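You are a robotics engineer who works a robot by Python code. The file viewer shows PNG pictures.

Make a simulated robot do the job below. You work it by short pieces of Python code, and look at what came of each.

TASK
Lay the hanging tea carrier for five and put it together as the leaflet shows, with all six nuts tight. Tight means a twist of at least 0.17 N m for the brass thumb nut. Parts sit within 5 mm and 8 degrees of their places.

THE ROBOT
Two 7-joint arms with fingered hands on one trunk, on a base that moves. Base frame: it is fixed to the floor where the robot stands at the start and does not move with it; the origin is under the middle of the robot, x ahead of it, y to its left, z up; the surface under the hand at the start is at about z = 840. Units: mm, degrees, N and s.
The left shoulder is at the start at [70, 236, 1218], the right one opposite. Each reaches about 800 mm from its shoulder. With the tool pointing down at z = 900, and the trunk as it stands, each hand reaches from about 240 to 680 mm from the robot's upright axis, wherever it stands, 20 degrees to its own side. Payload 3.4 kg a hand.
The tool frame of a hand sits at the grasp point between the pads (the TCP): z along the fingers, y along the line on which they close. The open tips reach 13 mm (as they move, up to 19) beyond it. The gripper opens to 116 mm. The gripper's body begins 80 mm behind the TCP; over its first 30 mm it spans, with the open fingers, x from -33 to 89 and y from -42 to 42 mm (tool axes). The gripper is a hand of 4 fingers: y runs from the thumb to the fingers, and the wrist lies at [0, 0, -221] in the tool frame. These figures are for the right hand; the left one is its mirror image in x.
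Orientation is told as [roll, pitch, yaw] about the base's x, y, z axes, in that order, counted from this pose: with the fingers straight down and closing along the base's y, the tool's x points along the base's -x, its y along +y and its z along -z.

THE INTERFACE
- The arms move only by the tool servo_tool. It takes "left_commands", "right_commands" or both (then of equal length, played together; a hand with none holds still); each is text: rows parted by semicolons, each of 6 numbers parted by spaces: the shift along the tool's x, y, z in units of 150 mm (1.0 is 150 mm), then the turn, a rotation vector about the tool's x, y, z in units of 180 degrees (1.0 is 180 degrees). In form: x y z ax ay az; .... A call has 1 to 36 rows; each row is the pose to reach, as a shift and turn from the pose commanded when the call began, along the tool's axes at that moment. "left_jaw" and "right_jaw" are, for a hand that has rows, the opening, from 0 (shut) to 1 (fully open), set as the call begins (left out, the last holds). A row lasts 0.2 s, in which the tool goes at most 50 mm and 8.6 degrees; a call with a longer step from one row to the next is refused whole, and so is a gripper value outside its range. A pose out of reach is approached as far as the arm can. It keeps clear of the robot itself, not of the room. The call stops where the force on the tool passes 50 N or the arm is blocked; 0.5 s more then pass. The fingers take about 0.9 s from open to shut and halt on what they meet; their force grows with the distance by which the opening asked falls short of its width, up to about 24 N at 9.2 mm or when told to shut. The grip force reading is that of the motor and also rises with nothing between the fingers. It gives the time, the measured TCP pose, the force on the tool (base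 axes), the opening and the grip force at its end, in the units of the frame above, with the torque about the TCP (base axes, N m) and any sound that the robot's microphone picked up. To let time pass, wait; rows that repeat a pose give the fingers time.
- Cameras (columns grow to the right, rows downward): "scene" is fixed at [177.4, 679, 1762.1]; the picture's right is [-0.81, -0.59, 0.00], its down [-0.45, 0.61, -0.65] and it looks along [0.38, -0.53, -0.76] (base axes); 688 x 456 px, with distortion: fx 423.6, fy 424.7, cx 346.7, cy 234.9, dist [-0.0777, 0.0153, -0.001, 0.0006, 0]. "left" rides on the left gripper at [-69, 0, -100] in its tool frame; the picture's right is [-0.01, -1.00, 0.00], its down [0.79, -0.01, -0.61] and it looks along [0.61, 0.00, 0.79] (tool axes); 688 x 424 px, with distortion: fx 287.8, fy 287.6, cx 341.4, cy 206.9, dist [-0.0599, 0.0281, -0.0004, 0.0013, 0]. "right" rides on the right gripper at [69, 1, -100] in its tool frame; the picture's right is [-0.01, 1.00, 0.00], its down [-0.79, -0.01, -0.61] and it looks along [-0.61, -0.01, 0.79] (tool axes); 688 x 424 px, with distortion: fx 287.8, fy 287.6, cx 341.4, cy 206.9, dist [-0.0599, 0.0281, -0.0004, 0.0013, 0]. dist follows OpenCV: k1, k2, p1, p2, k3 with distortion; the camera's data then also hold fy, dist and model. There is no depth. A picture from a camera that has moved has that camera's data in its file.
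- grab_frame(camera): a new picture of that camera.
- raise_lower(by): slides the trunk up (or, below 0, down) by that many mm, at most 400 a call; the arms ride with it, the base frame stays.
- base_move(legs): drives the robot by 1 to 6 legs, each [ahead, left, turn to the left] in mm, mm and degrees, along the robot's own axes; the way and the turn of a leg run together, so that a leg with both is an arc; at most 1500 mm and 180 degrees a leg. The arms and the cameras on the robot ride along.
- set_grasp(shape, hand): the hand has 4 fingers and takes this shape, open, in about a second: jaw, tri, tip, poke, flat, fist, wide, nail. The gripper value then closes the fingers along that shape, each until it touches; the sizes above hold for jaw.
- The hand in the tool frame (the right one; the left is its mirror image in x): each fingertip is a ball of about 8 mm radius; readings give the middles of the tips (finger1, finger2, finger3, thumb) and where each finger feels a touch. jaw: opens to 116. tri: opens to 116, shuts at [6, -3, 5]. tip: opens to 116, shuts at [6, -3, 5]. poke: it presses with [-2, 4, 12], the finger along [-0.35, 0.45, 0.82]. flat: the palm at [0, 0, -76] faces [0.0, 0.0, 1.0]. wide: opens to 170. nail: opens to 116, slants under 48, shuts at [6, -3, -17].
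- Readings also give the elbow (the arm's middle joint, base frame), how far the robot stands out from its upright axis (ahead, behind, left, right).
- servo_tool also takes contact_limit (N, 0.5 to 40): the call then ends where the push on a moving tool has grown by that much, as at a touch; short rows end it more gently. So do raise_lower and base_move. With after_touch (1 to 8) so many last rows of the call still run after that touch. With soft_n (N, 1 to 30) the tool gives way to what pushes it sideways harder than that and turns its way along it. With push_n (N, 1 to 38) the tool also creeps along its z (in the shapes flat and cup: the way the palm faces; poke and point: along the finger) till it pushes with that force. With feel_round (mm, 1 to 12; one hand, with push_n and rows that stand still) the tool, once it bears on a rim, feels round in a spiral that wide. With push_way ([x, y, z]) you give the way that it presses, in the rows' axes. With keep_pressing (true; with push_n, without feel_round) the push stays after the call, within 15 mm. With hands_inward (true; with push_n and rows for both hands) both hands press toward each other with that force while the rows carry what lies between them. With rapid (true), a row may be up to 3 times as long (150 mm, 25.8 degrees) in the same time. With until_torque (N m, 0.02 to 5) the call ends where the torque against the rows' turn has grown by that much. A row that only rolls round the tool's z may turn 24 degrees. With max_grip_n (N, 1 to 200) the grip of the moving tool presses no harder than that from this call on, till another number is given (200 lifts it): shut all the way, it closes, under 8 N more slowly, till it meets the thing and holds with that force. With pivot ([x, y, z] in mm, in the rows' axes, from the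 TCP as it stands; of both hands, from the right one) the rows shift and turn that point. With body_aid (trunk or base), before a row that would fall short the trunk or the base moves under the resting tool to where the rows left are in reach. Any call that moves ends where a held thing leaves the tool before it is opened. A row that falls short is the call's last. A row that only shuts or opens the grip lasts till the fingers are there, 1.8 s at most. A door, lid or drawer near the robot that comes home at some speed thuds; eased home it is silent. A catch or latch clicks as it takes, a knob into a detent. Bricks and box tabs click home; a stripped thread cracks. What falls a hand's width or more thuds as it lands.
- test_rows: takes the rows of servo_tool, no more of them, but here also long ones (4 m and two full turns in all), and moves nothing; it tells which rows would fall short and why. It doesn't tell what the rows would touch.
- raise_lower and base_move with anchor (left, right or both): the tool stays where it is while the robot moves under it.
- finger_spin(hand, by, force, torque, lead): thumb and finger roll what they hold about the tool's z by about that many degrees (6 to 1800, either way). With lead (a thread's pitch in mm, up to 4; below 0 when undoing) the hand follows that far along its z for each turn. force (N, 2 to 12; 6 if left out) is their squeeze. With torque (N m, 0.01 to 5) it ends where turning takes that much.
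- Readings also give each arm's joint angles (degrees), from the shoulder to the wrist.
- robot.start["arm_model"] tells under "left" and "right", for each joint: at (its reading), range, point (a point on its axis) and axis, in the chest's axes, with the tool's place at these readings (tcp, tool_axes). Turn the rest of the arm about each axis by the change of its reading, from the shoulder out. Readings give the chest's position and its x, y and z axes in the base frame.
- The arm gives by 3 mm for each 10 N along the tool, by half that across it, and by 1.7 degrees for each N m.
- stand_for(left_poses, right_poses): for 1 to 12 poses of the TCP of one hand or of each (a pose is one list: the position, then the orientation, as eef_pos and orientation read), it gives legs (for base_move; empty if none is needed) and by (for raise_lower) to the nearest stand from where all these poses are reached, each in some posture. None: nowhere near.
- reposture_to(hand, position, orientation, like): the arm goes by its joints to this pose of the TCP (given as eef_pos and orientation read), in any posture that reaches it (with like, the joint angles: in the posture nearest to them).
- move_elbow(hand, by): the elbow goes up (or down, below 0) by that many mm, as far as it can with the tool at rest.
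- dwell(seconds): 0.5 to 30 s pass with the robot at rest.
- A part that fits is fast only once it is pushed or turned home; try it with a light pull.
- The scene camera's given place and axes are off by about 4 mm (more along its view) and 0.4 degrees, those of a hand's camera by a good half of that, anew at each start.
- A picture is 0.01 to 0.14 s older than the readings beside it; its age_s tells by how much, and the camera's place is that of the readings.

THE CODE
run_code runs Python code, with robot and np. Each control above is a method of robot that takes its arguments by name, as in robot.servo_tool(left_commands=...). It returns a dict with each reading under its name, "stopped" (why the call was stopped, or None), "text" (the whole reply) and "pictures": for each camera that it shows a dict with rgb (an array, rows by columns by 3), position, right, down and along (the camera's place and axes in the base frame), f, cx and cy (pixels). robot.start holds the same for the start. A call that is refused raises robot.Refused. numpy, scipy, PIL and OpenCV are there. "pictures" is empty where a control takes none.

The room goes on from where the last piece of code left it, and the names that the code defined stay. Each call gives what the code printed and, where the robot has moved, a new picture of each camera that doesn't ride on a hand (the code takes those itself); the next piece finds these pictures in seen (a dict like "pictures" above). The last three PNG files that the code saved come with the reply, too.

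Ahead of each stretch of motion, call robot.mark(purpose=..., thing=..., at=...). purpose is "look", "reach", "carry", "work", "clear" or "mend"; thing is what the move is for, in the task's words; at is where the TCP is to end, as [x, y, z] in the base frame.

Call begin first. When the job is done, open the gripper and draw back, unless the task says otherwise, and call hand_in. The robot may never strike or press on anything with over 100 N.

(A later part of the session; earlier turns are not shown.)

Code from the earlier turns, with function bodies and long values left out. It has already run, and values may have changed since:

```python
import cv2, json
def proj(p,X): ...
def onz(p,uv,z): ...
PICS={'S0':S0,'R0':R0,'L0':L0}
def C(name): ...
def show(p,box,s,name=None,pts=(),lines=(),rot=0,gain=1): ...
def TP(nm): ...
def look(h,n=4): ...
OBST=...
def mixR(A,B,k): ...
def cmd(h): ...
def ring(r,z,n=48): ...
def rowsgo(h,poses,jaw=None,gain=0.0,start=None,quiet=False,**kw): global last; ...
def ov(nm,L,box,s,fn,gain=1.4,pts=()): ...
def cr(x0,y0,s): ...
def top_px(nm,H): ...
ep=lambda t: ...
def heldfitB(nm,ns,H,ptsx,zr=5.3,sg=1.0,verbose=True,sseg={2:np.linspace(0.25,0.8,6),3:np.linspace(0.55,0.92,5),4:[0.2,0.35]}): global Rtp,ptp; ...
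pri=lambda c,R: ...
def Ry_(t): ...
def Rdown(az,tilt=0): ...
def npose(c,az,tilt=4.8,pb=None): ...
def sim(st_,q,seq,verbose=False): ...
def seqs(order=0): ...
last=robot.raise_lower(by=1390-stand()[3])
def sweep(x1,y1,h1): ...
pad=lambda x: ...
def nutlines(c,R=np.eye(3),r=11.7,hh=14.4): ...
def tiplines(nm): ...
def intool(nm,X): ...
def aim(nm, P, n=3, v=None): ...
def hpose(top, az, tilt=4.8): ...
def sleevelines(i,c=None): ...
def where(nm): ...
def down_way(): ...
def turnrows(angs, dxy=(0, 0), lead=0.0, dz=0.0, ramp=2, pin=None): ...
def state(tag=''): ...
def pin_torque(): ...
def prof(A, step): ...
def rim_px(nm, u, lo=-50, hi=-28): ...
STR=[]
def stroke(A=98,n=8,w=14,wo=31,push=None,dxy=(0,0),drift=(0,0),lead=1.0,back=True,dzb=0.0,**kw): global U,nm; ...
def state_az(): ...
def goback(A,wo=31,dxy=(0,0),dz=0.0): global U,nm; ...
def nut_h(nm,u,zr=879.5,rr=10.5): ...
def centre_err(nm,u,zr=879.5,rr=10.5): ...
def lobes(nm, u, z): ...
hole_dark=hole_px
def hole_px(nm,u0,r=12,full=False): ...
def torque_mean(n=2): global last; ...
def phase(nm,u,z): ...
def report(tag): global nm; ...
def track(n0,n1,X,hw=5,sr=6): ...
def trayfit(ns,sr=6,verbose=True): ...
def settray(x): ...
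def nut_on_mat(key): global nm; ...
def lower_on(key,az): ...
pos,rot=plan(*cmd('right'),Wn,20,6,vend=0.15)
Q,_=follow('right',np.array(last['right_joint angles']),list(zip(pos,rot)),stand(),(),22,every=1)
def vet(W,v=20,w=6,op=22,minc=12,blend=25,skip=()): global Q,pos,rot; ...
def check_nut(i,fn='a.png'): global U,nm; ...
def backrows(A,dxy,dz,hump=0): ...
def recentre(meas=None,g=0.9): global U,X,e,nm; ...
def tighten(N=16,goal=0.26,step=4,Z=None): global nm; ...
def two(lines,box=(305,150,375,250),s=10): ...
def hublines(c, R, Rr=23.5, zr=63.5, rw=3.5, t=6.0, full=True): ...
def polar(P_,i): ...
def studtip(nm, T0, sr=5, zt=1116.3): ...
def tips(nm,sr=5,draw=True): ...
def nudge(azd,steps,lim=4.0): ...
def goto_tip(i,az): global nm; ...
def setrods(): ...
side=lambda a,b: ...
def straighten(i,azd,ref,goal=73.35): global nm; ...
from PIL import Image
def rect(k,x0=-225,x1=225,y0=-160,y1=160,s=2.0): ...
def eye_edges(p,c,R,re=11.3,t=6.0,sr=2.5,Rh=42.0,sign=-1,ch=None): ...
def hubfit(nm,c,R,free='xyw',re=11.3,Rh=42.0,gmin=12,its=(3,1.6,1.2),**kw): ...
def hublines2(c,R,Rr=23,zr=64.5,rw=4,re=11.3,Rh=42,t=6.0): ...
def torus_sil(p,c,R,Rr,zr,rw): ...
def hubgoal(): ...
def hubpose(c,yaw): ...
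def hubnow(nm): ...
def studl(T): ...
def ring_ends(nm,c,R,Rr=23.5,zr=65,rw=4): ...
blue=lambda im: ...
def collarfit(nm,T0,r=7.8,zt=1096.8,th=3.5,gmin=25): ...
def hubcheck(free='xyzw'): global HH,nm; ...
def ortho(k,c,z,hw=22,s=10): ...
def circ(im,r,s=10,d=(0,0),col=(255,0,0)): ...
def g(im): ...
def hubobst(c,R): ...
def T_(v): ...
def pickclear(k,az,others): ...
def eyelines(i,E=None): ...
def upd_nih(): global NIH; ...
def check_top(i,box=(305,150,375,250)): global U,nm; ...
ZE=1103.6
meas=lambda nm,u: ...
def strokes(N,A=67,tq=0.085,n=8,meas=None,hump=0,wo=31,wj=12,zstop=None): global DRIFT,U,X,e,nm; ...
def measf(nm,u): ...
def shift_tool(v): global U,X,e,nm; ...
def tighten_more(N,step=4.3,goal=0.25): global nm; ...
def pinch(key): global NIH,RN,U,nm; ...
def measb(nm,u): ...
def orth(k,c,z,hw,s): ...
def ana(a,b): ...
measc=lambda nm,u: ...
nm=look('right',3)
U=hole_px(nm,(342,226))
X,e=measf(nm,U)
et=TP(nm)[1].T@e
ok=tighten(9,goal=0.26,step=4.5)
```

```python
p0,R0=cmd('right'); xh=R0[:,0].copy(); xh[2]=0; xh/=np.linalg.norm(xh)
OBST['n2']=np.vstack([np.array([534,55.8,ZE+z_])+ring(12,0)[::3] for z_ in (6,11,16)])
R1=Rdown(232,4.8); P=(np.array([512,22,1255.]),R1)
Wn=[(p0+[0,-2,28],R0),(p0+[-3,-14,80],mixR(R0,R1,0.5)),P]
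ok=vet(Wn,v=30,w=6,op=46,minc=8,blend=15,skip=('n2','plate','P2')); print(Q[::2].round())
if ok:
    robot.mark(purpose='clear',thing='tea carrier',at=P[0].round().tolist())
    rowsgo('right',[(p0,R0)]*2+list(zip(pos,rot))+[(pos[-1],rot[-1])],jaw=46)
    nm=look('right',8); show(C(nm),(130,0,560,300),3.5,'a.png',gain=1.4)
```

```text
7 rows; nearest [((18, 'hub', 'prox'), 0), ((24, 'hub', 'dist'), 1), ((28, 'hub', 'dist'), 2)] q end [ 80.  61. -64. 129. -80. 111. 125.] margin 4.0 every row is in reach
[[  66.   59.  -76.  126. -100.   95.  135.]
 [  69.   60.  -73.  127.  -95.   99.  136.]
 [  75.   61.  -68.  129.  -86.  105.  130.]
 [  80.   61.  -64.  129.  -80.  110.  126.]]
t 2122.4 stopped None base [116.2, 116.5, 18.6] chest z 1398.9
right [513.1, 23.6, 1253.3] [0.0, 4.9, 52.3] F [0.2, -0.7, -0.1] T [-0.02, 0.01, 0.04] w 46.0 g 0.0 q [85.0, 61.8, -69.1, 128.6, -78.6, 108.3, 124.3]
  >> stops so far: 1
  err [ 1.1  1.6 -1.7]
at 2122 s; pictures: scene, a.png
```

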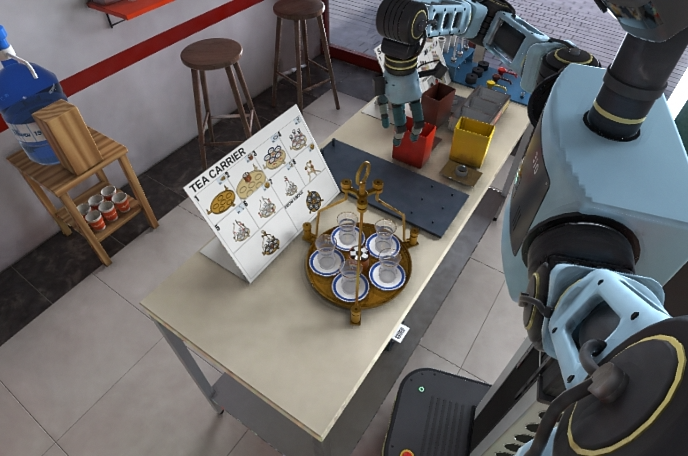

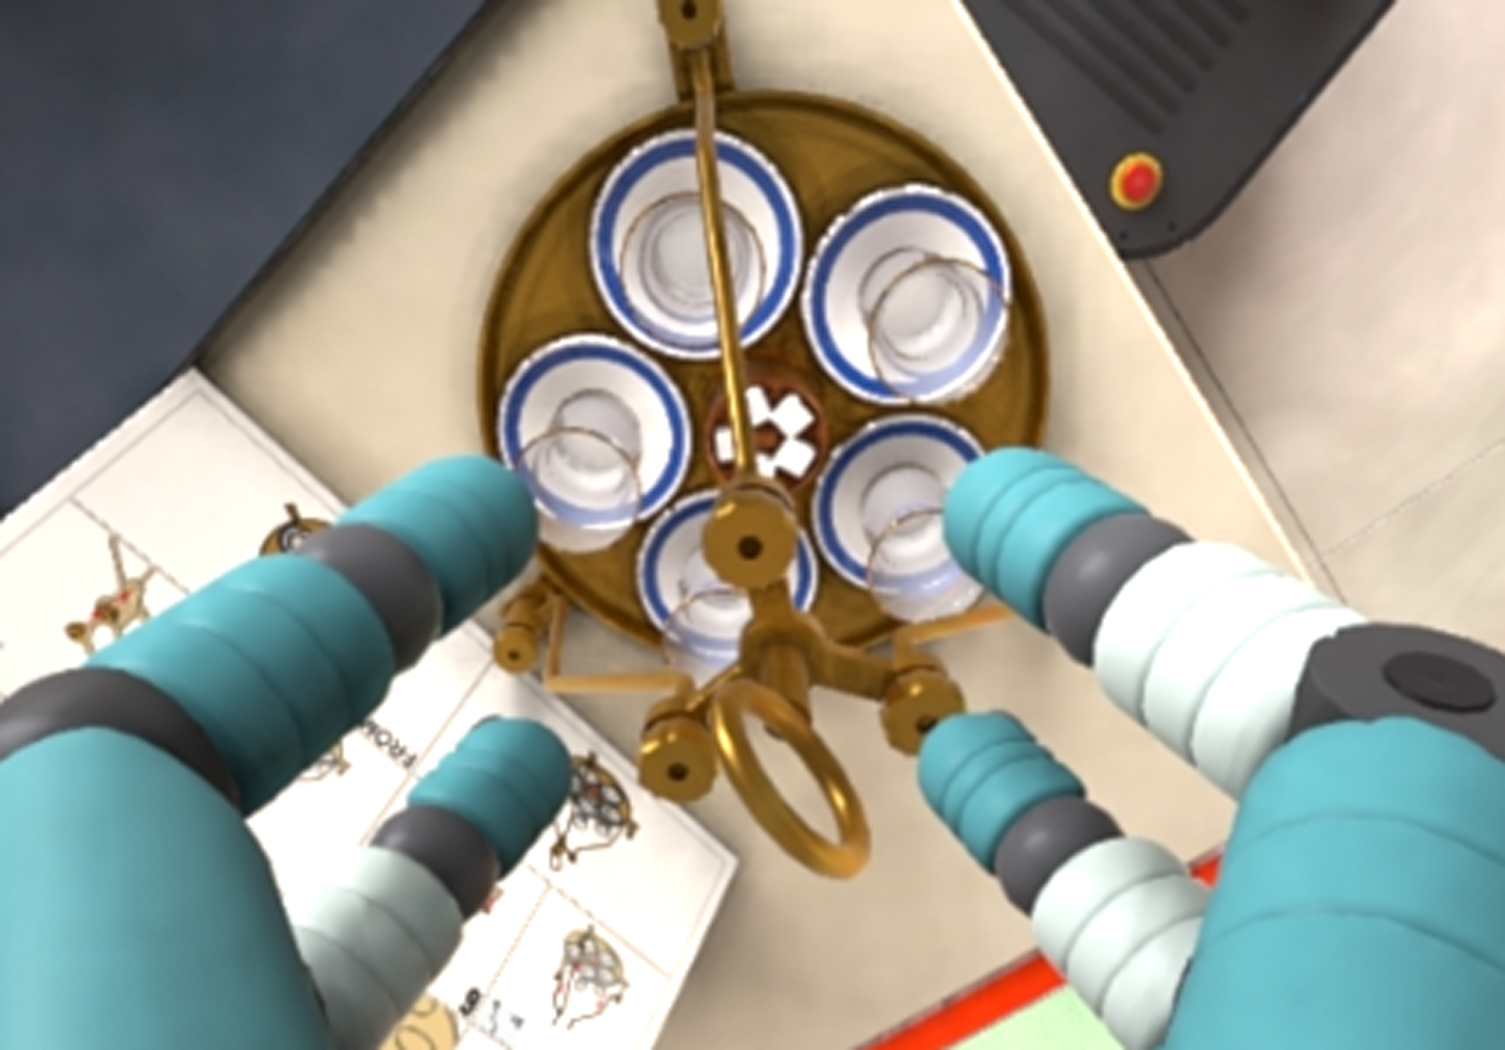

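```python
p=C(nm); f=cr(130,0,3.5)
top={0:f(677,771),1:f(927,724),2:f(749,546)}; low={0:f(515,654),2:f(688,8)}
Tn={i:onz(p,hole_dark(nm,u,r=5) if i!=1 else u,1119.6) for i,u in top.items()}; Ln={i:onz(p,u,895.6) for i,u in low.items()}
print(Tn,Ln,[round(np.linalg.norm(Tn[a]-Tn[b]),1) for a,b in ((0,1),(1,2),(2,0))],np.linalg.norm(Ln[0]-Ln[2]).round(1))
T=np.array([Tn[i][:2] for i in range(3)]); m=T.mean(0); a=np.degrees(np.angle(sum(complex(*(T[i]-m))*np.exp(-2j*np.pi*i/3) for i in range(3))))
v=Ln[0]-Ln[2]; at=np.degrees(np.arctan2(v[1],v[0]))-30; Rp=np.linalg.norm(v)/np.sqrt(3); ct=Ln[0][:2]-Rp*np.array([np.cos(np.radians(at)),np.sin(np.radians(at))])
print('hub',m.round(1),round(a,1),'tray',ct.round(1),round(at,1),'R',round(Rp,1))
for i in range(3):
    d_=np.radians(at+120*i); er=np.array([np.cos(d_),np.sin(d_)]); v_=T[i]-ct; print(i,round(v_@er,1),round(v_@[-er[1],er[0]],1))
L=[]
for k in range(5):
    g=np.array([*(ct+87*np.array([np.cos(np.radians(at+36+72*k)),np.sin(np.radians(at+36+72*k))])),0]); L+=[g+ring(47,860),g+ring(27,936)]
L+=[np.array([*ct,0])+ring(27,890)]
ov(nm,L,(255,15,440,200),6,'a.png',1.4)
ns=look('scene',8); print(trayfit(ns)); show(C(ns),(285,145,435,335),5,'b.png',gain=1.3)
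```

```text
{0: array([ 594.17,   96.9 , 1119.6 ]), 1: array([ 528.46,  128.22, 1119.6 ]), 2: array([ 534.86,   55.34, 1119.6 ])} {0: array([722.17,  99.39, 895.6 ]), 2: array([471.91, -59.18, 895.6 ])} [np.float64(72.8), np.float64(73.2), np.float64(72.4)] 296.3
hub [552.5  93.5] 4.9 tray [551.3  92.4] 2.4 R 171.1
0 43.1 2.8
1 42.5 0.1
2 40.4 2.6
18 features; shift [ 2.96 -2.27] turn -0.51 rms 0.15
[ 2.96 -2.27 -0.51]
at 2122 s; pictures: a.png, b.png
```

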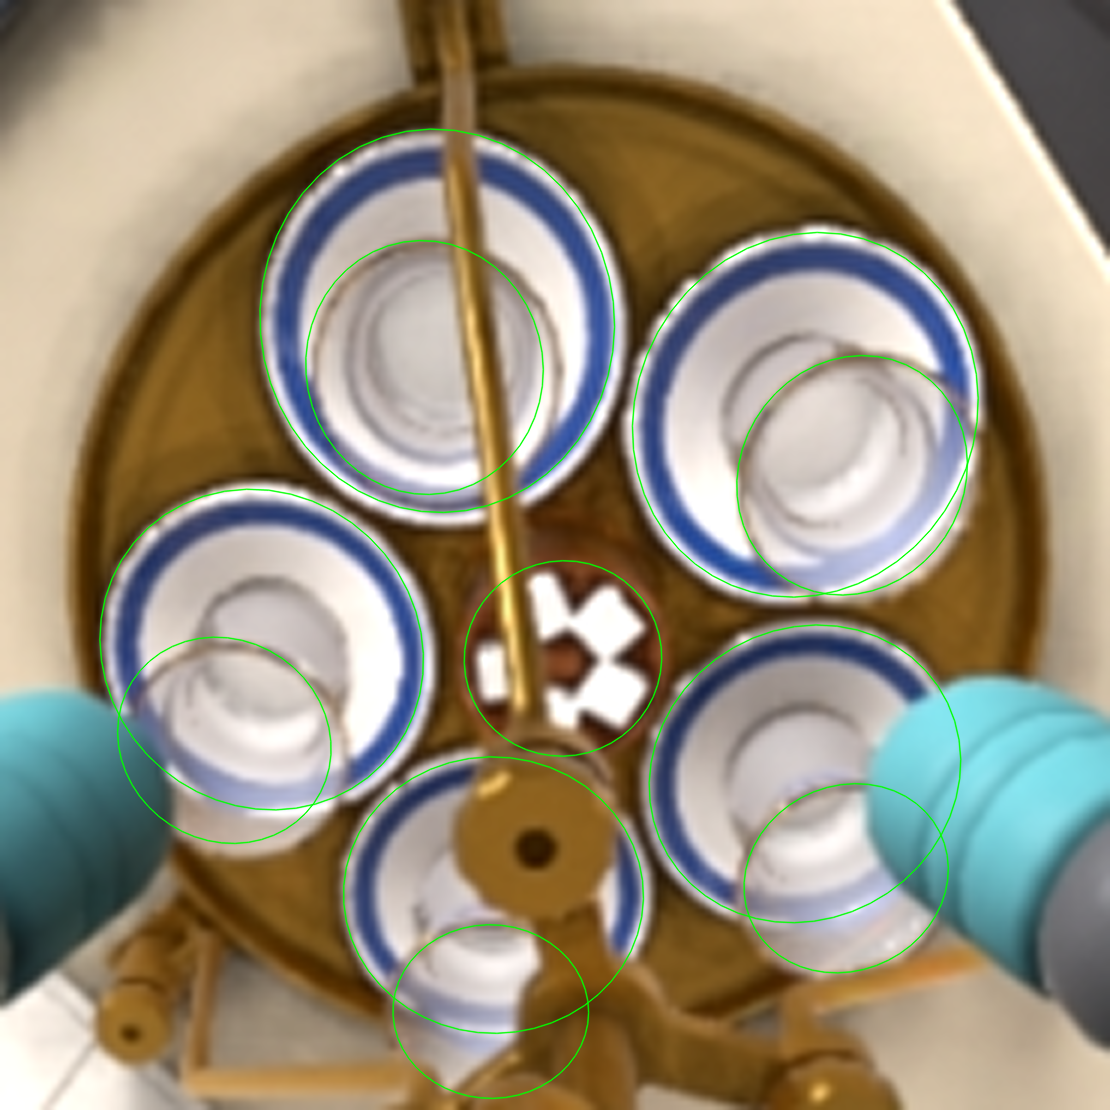

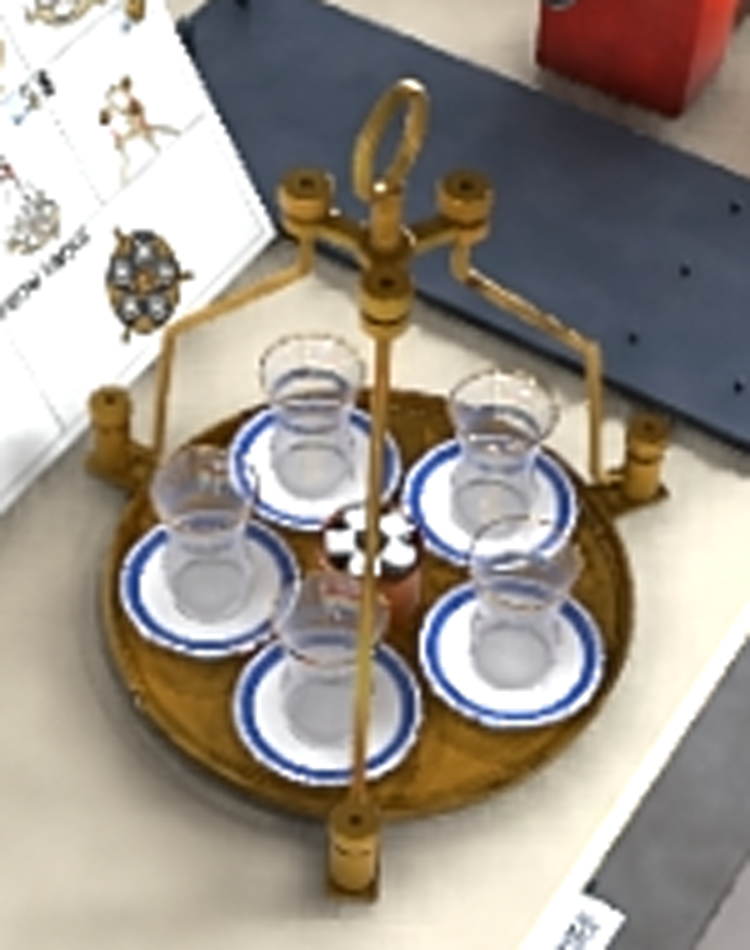

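```python
ks=[k for k in STR if int(k[1:])>=475 and abs(np.degrees(np.arctan2(TP(k)[1][1,0],TP(k)[1][0,0]))+94)<3]; print(ks[0],ks[-1],len(ks))
ims=[]
for k in (ks[0],ks[len(ks)//2],ks[-1]):
    u=hole_dark(k,proj(C(k),np.array([528.5,128.2,1119.6])),r=8); ims.append(cv2.resize(show(C(k),(int(round(u[0]))-30,int(round(u[1]))-45,int(round(u[0]))+30,int(round(u[1]))+20),8,gain=1.6),(480,520)))
Image.fromarray(np.hstack(ims)).save('a.png')
first=[k for k in PICS if k.startswith('S')][0]; print(first)
a_=np.clip(C(first).get('flt',C(first)['rgb']),0,255).astype(np.uint8); b_=np.clip(C(ns)['flt'],0,255).astype(np.uint8)
Image.fromarray(cv2.resize(np.hstack([a_[:330,130:560],b_[:330,130:560]]),None,fx=2,fy=2,interpolation=cv2.INTER_CUBIC)).save('b.png')
```

```text
R478 R518 21
S0
at 2122 s; pictures: a.png, b.png
```

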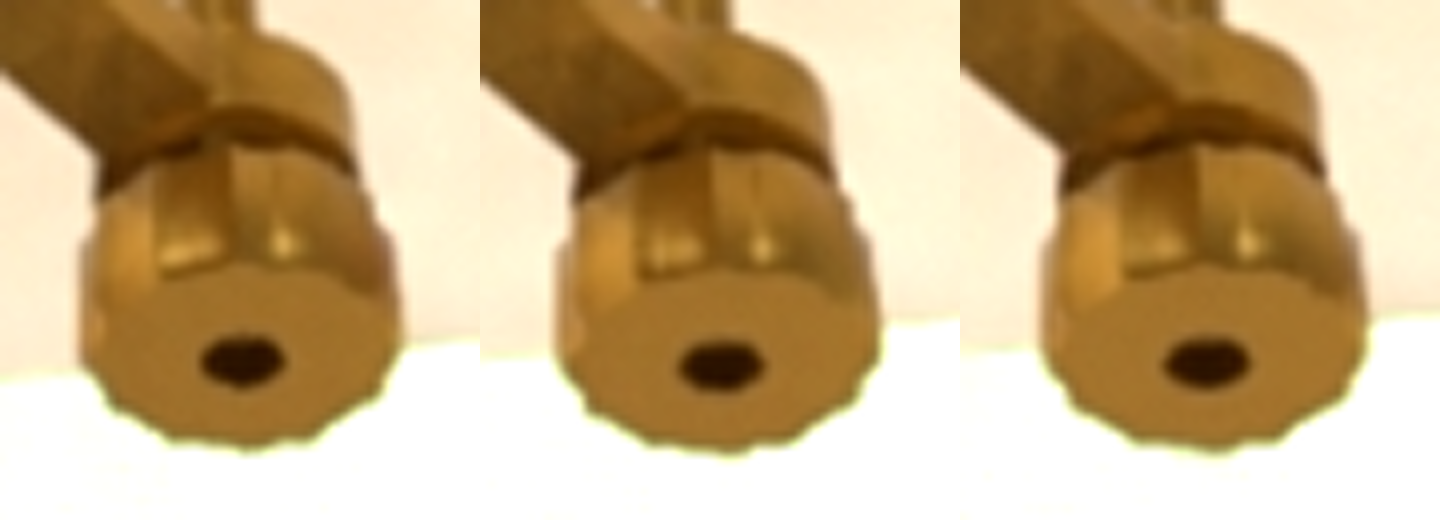

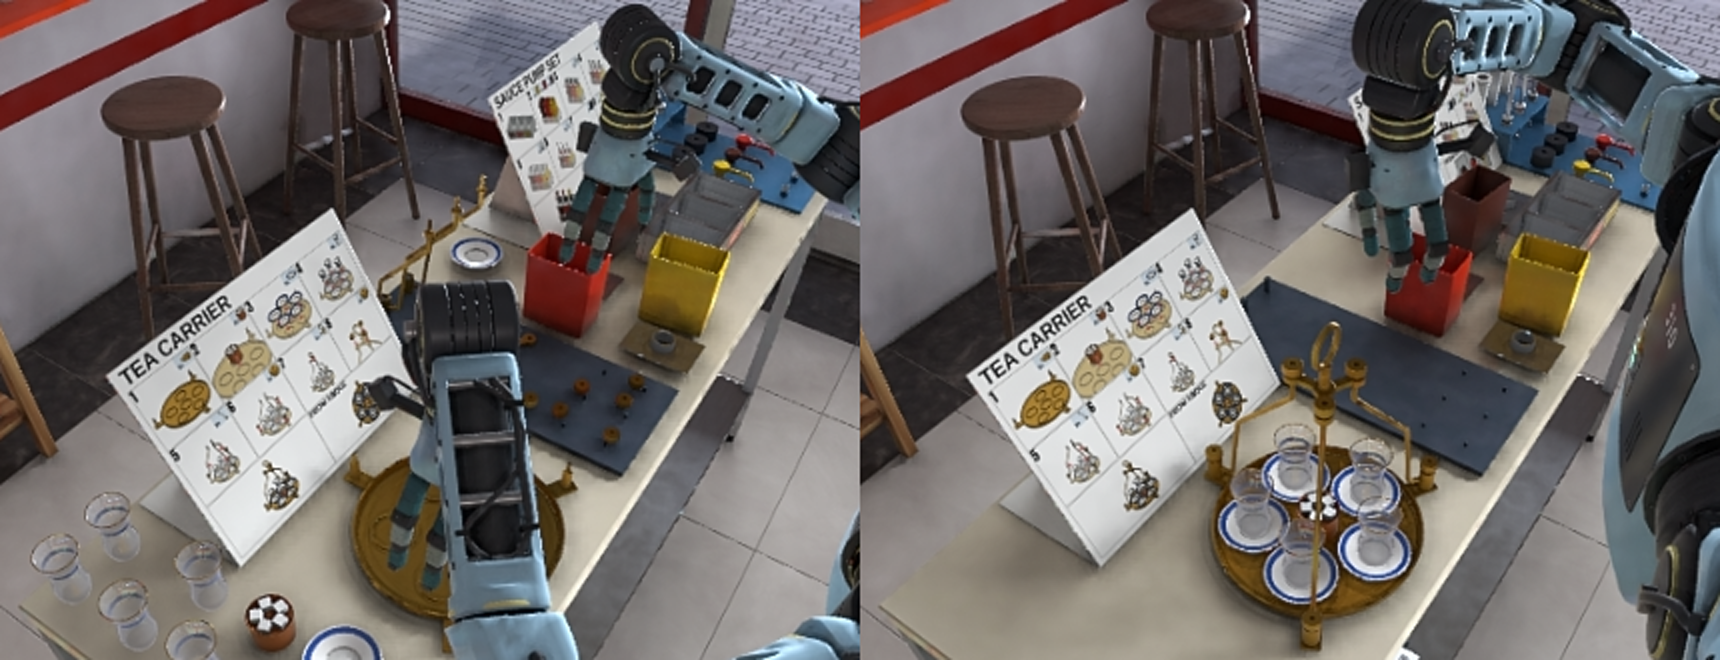

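```python
P=(np.array([530,-215,1215.]),Rdown(275,3))
ok=vet([P],v=36,w=7,op=70,minc=30,blend=15); print(Q[::2].round())
if ok:
    robot.mark(purpose='clear',thing='tea carrier',at=P[0].round().tolist())
    rowsgo('right',list(zip(pos,rot)),jaw=70); ns=look('scene',4); print(trayfit(ns),last['left_eef_pos'],last['left_grip_width'])
```

```text
10 rows; nearest [((80, 'hub', 'dist'), 0), ((89, 'hub', 'dist'), 1), ((107, 'hub', 'dist'), 2)] q end [ 78. 113. -73. 130. -85.  93.  31.] margin 7.0 every row is in reach
[[ 85.  62. -69. 129. -79. 108. 124.]
 [ 83.  70. -68. 132. -79. 107. 114.]
 [ 81.  86. -67. 135. -81. 104.  89.]
 [ 79. 100. -69. 135. -83.  99.  63.]
 [ 78. 110. -72. 132. -85.  95.  39.]
 [ 78. 113. -73. 130. -85.  93.  31.]]
t 2124.9 stopped None base [116.2, 116.5, 18.6] chest z 1395.3
right [532.4, -214.1, 1212.2] [0.0, 2.9, 95.2] F [-1.2, 0.8, 0.0] T [0.01, -0.01, -0.02] w 68.9 g 0.1 q [78.0, 112.2, -72.8, 129.0, -85.2, 93.2, 30.6]
  >> stops so far: 1
  err [ 2.4  0.9 -2.8]
18 features; shift [ 2.95 -2.26] turn -0.51 rms 0.15
[ 2.95 -2.26 -0.51] [137.4, 586.5, 1067.0] 46.2
at 2125 s; pictures: scene
```

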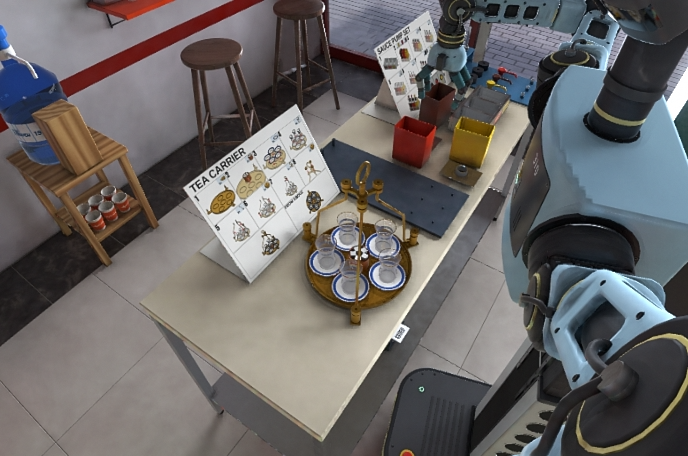

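Request:
hand_in()

```text
Handed in.
```

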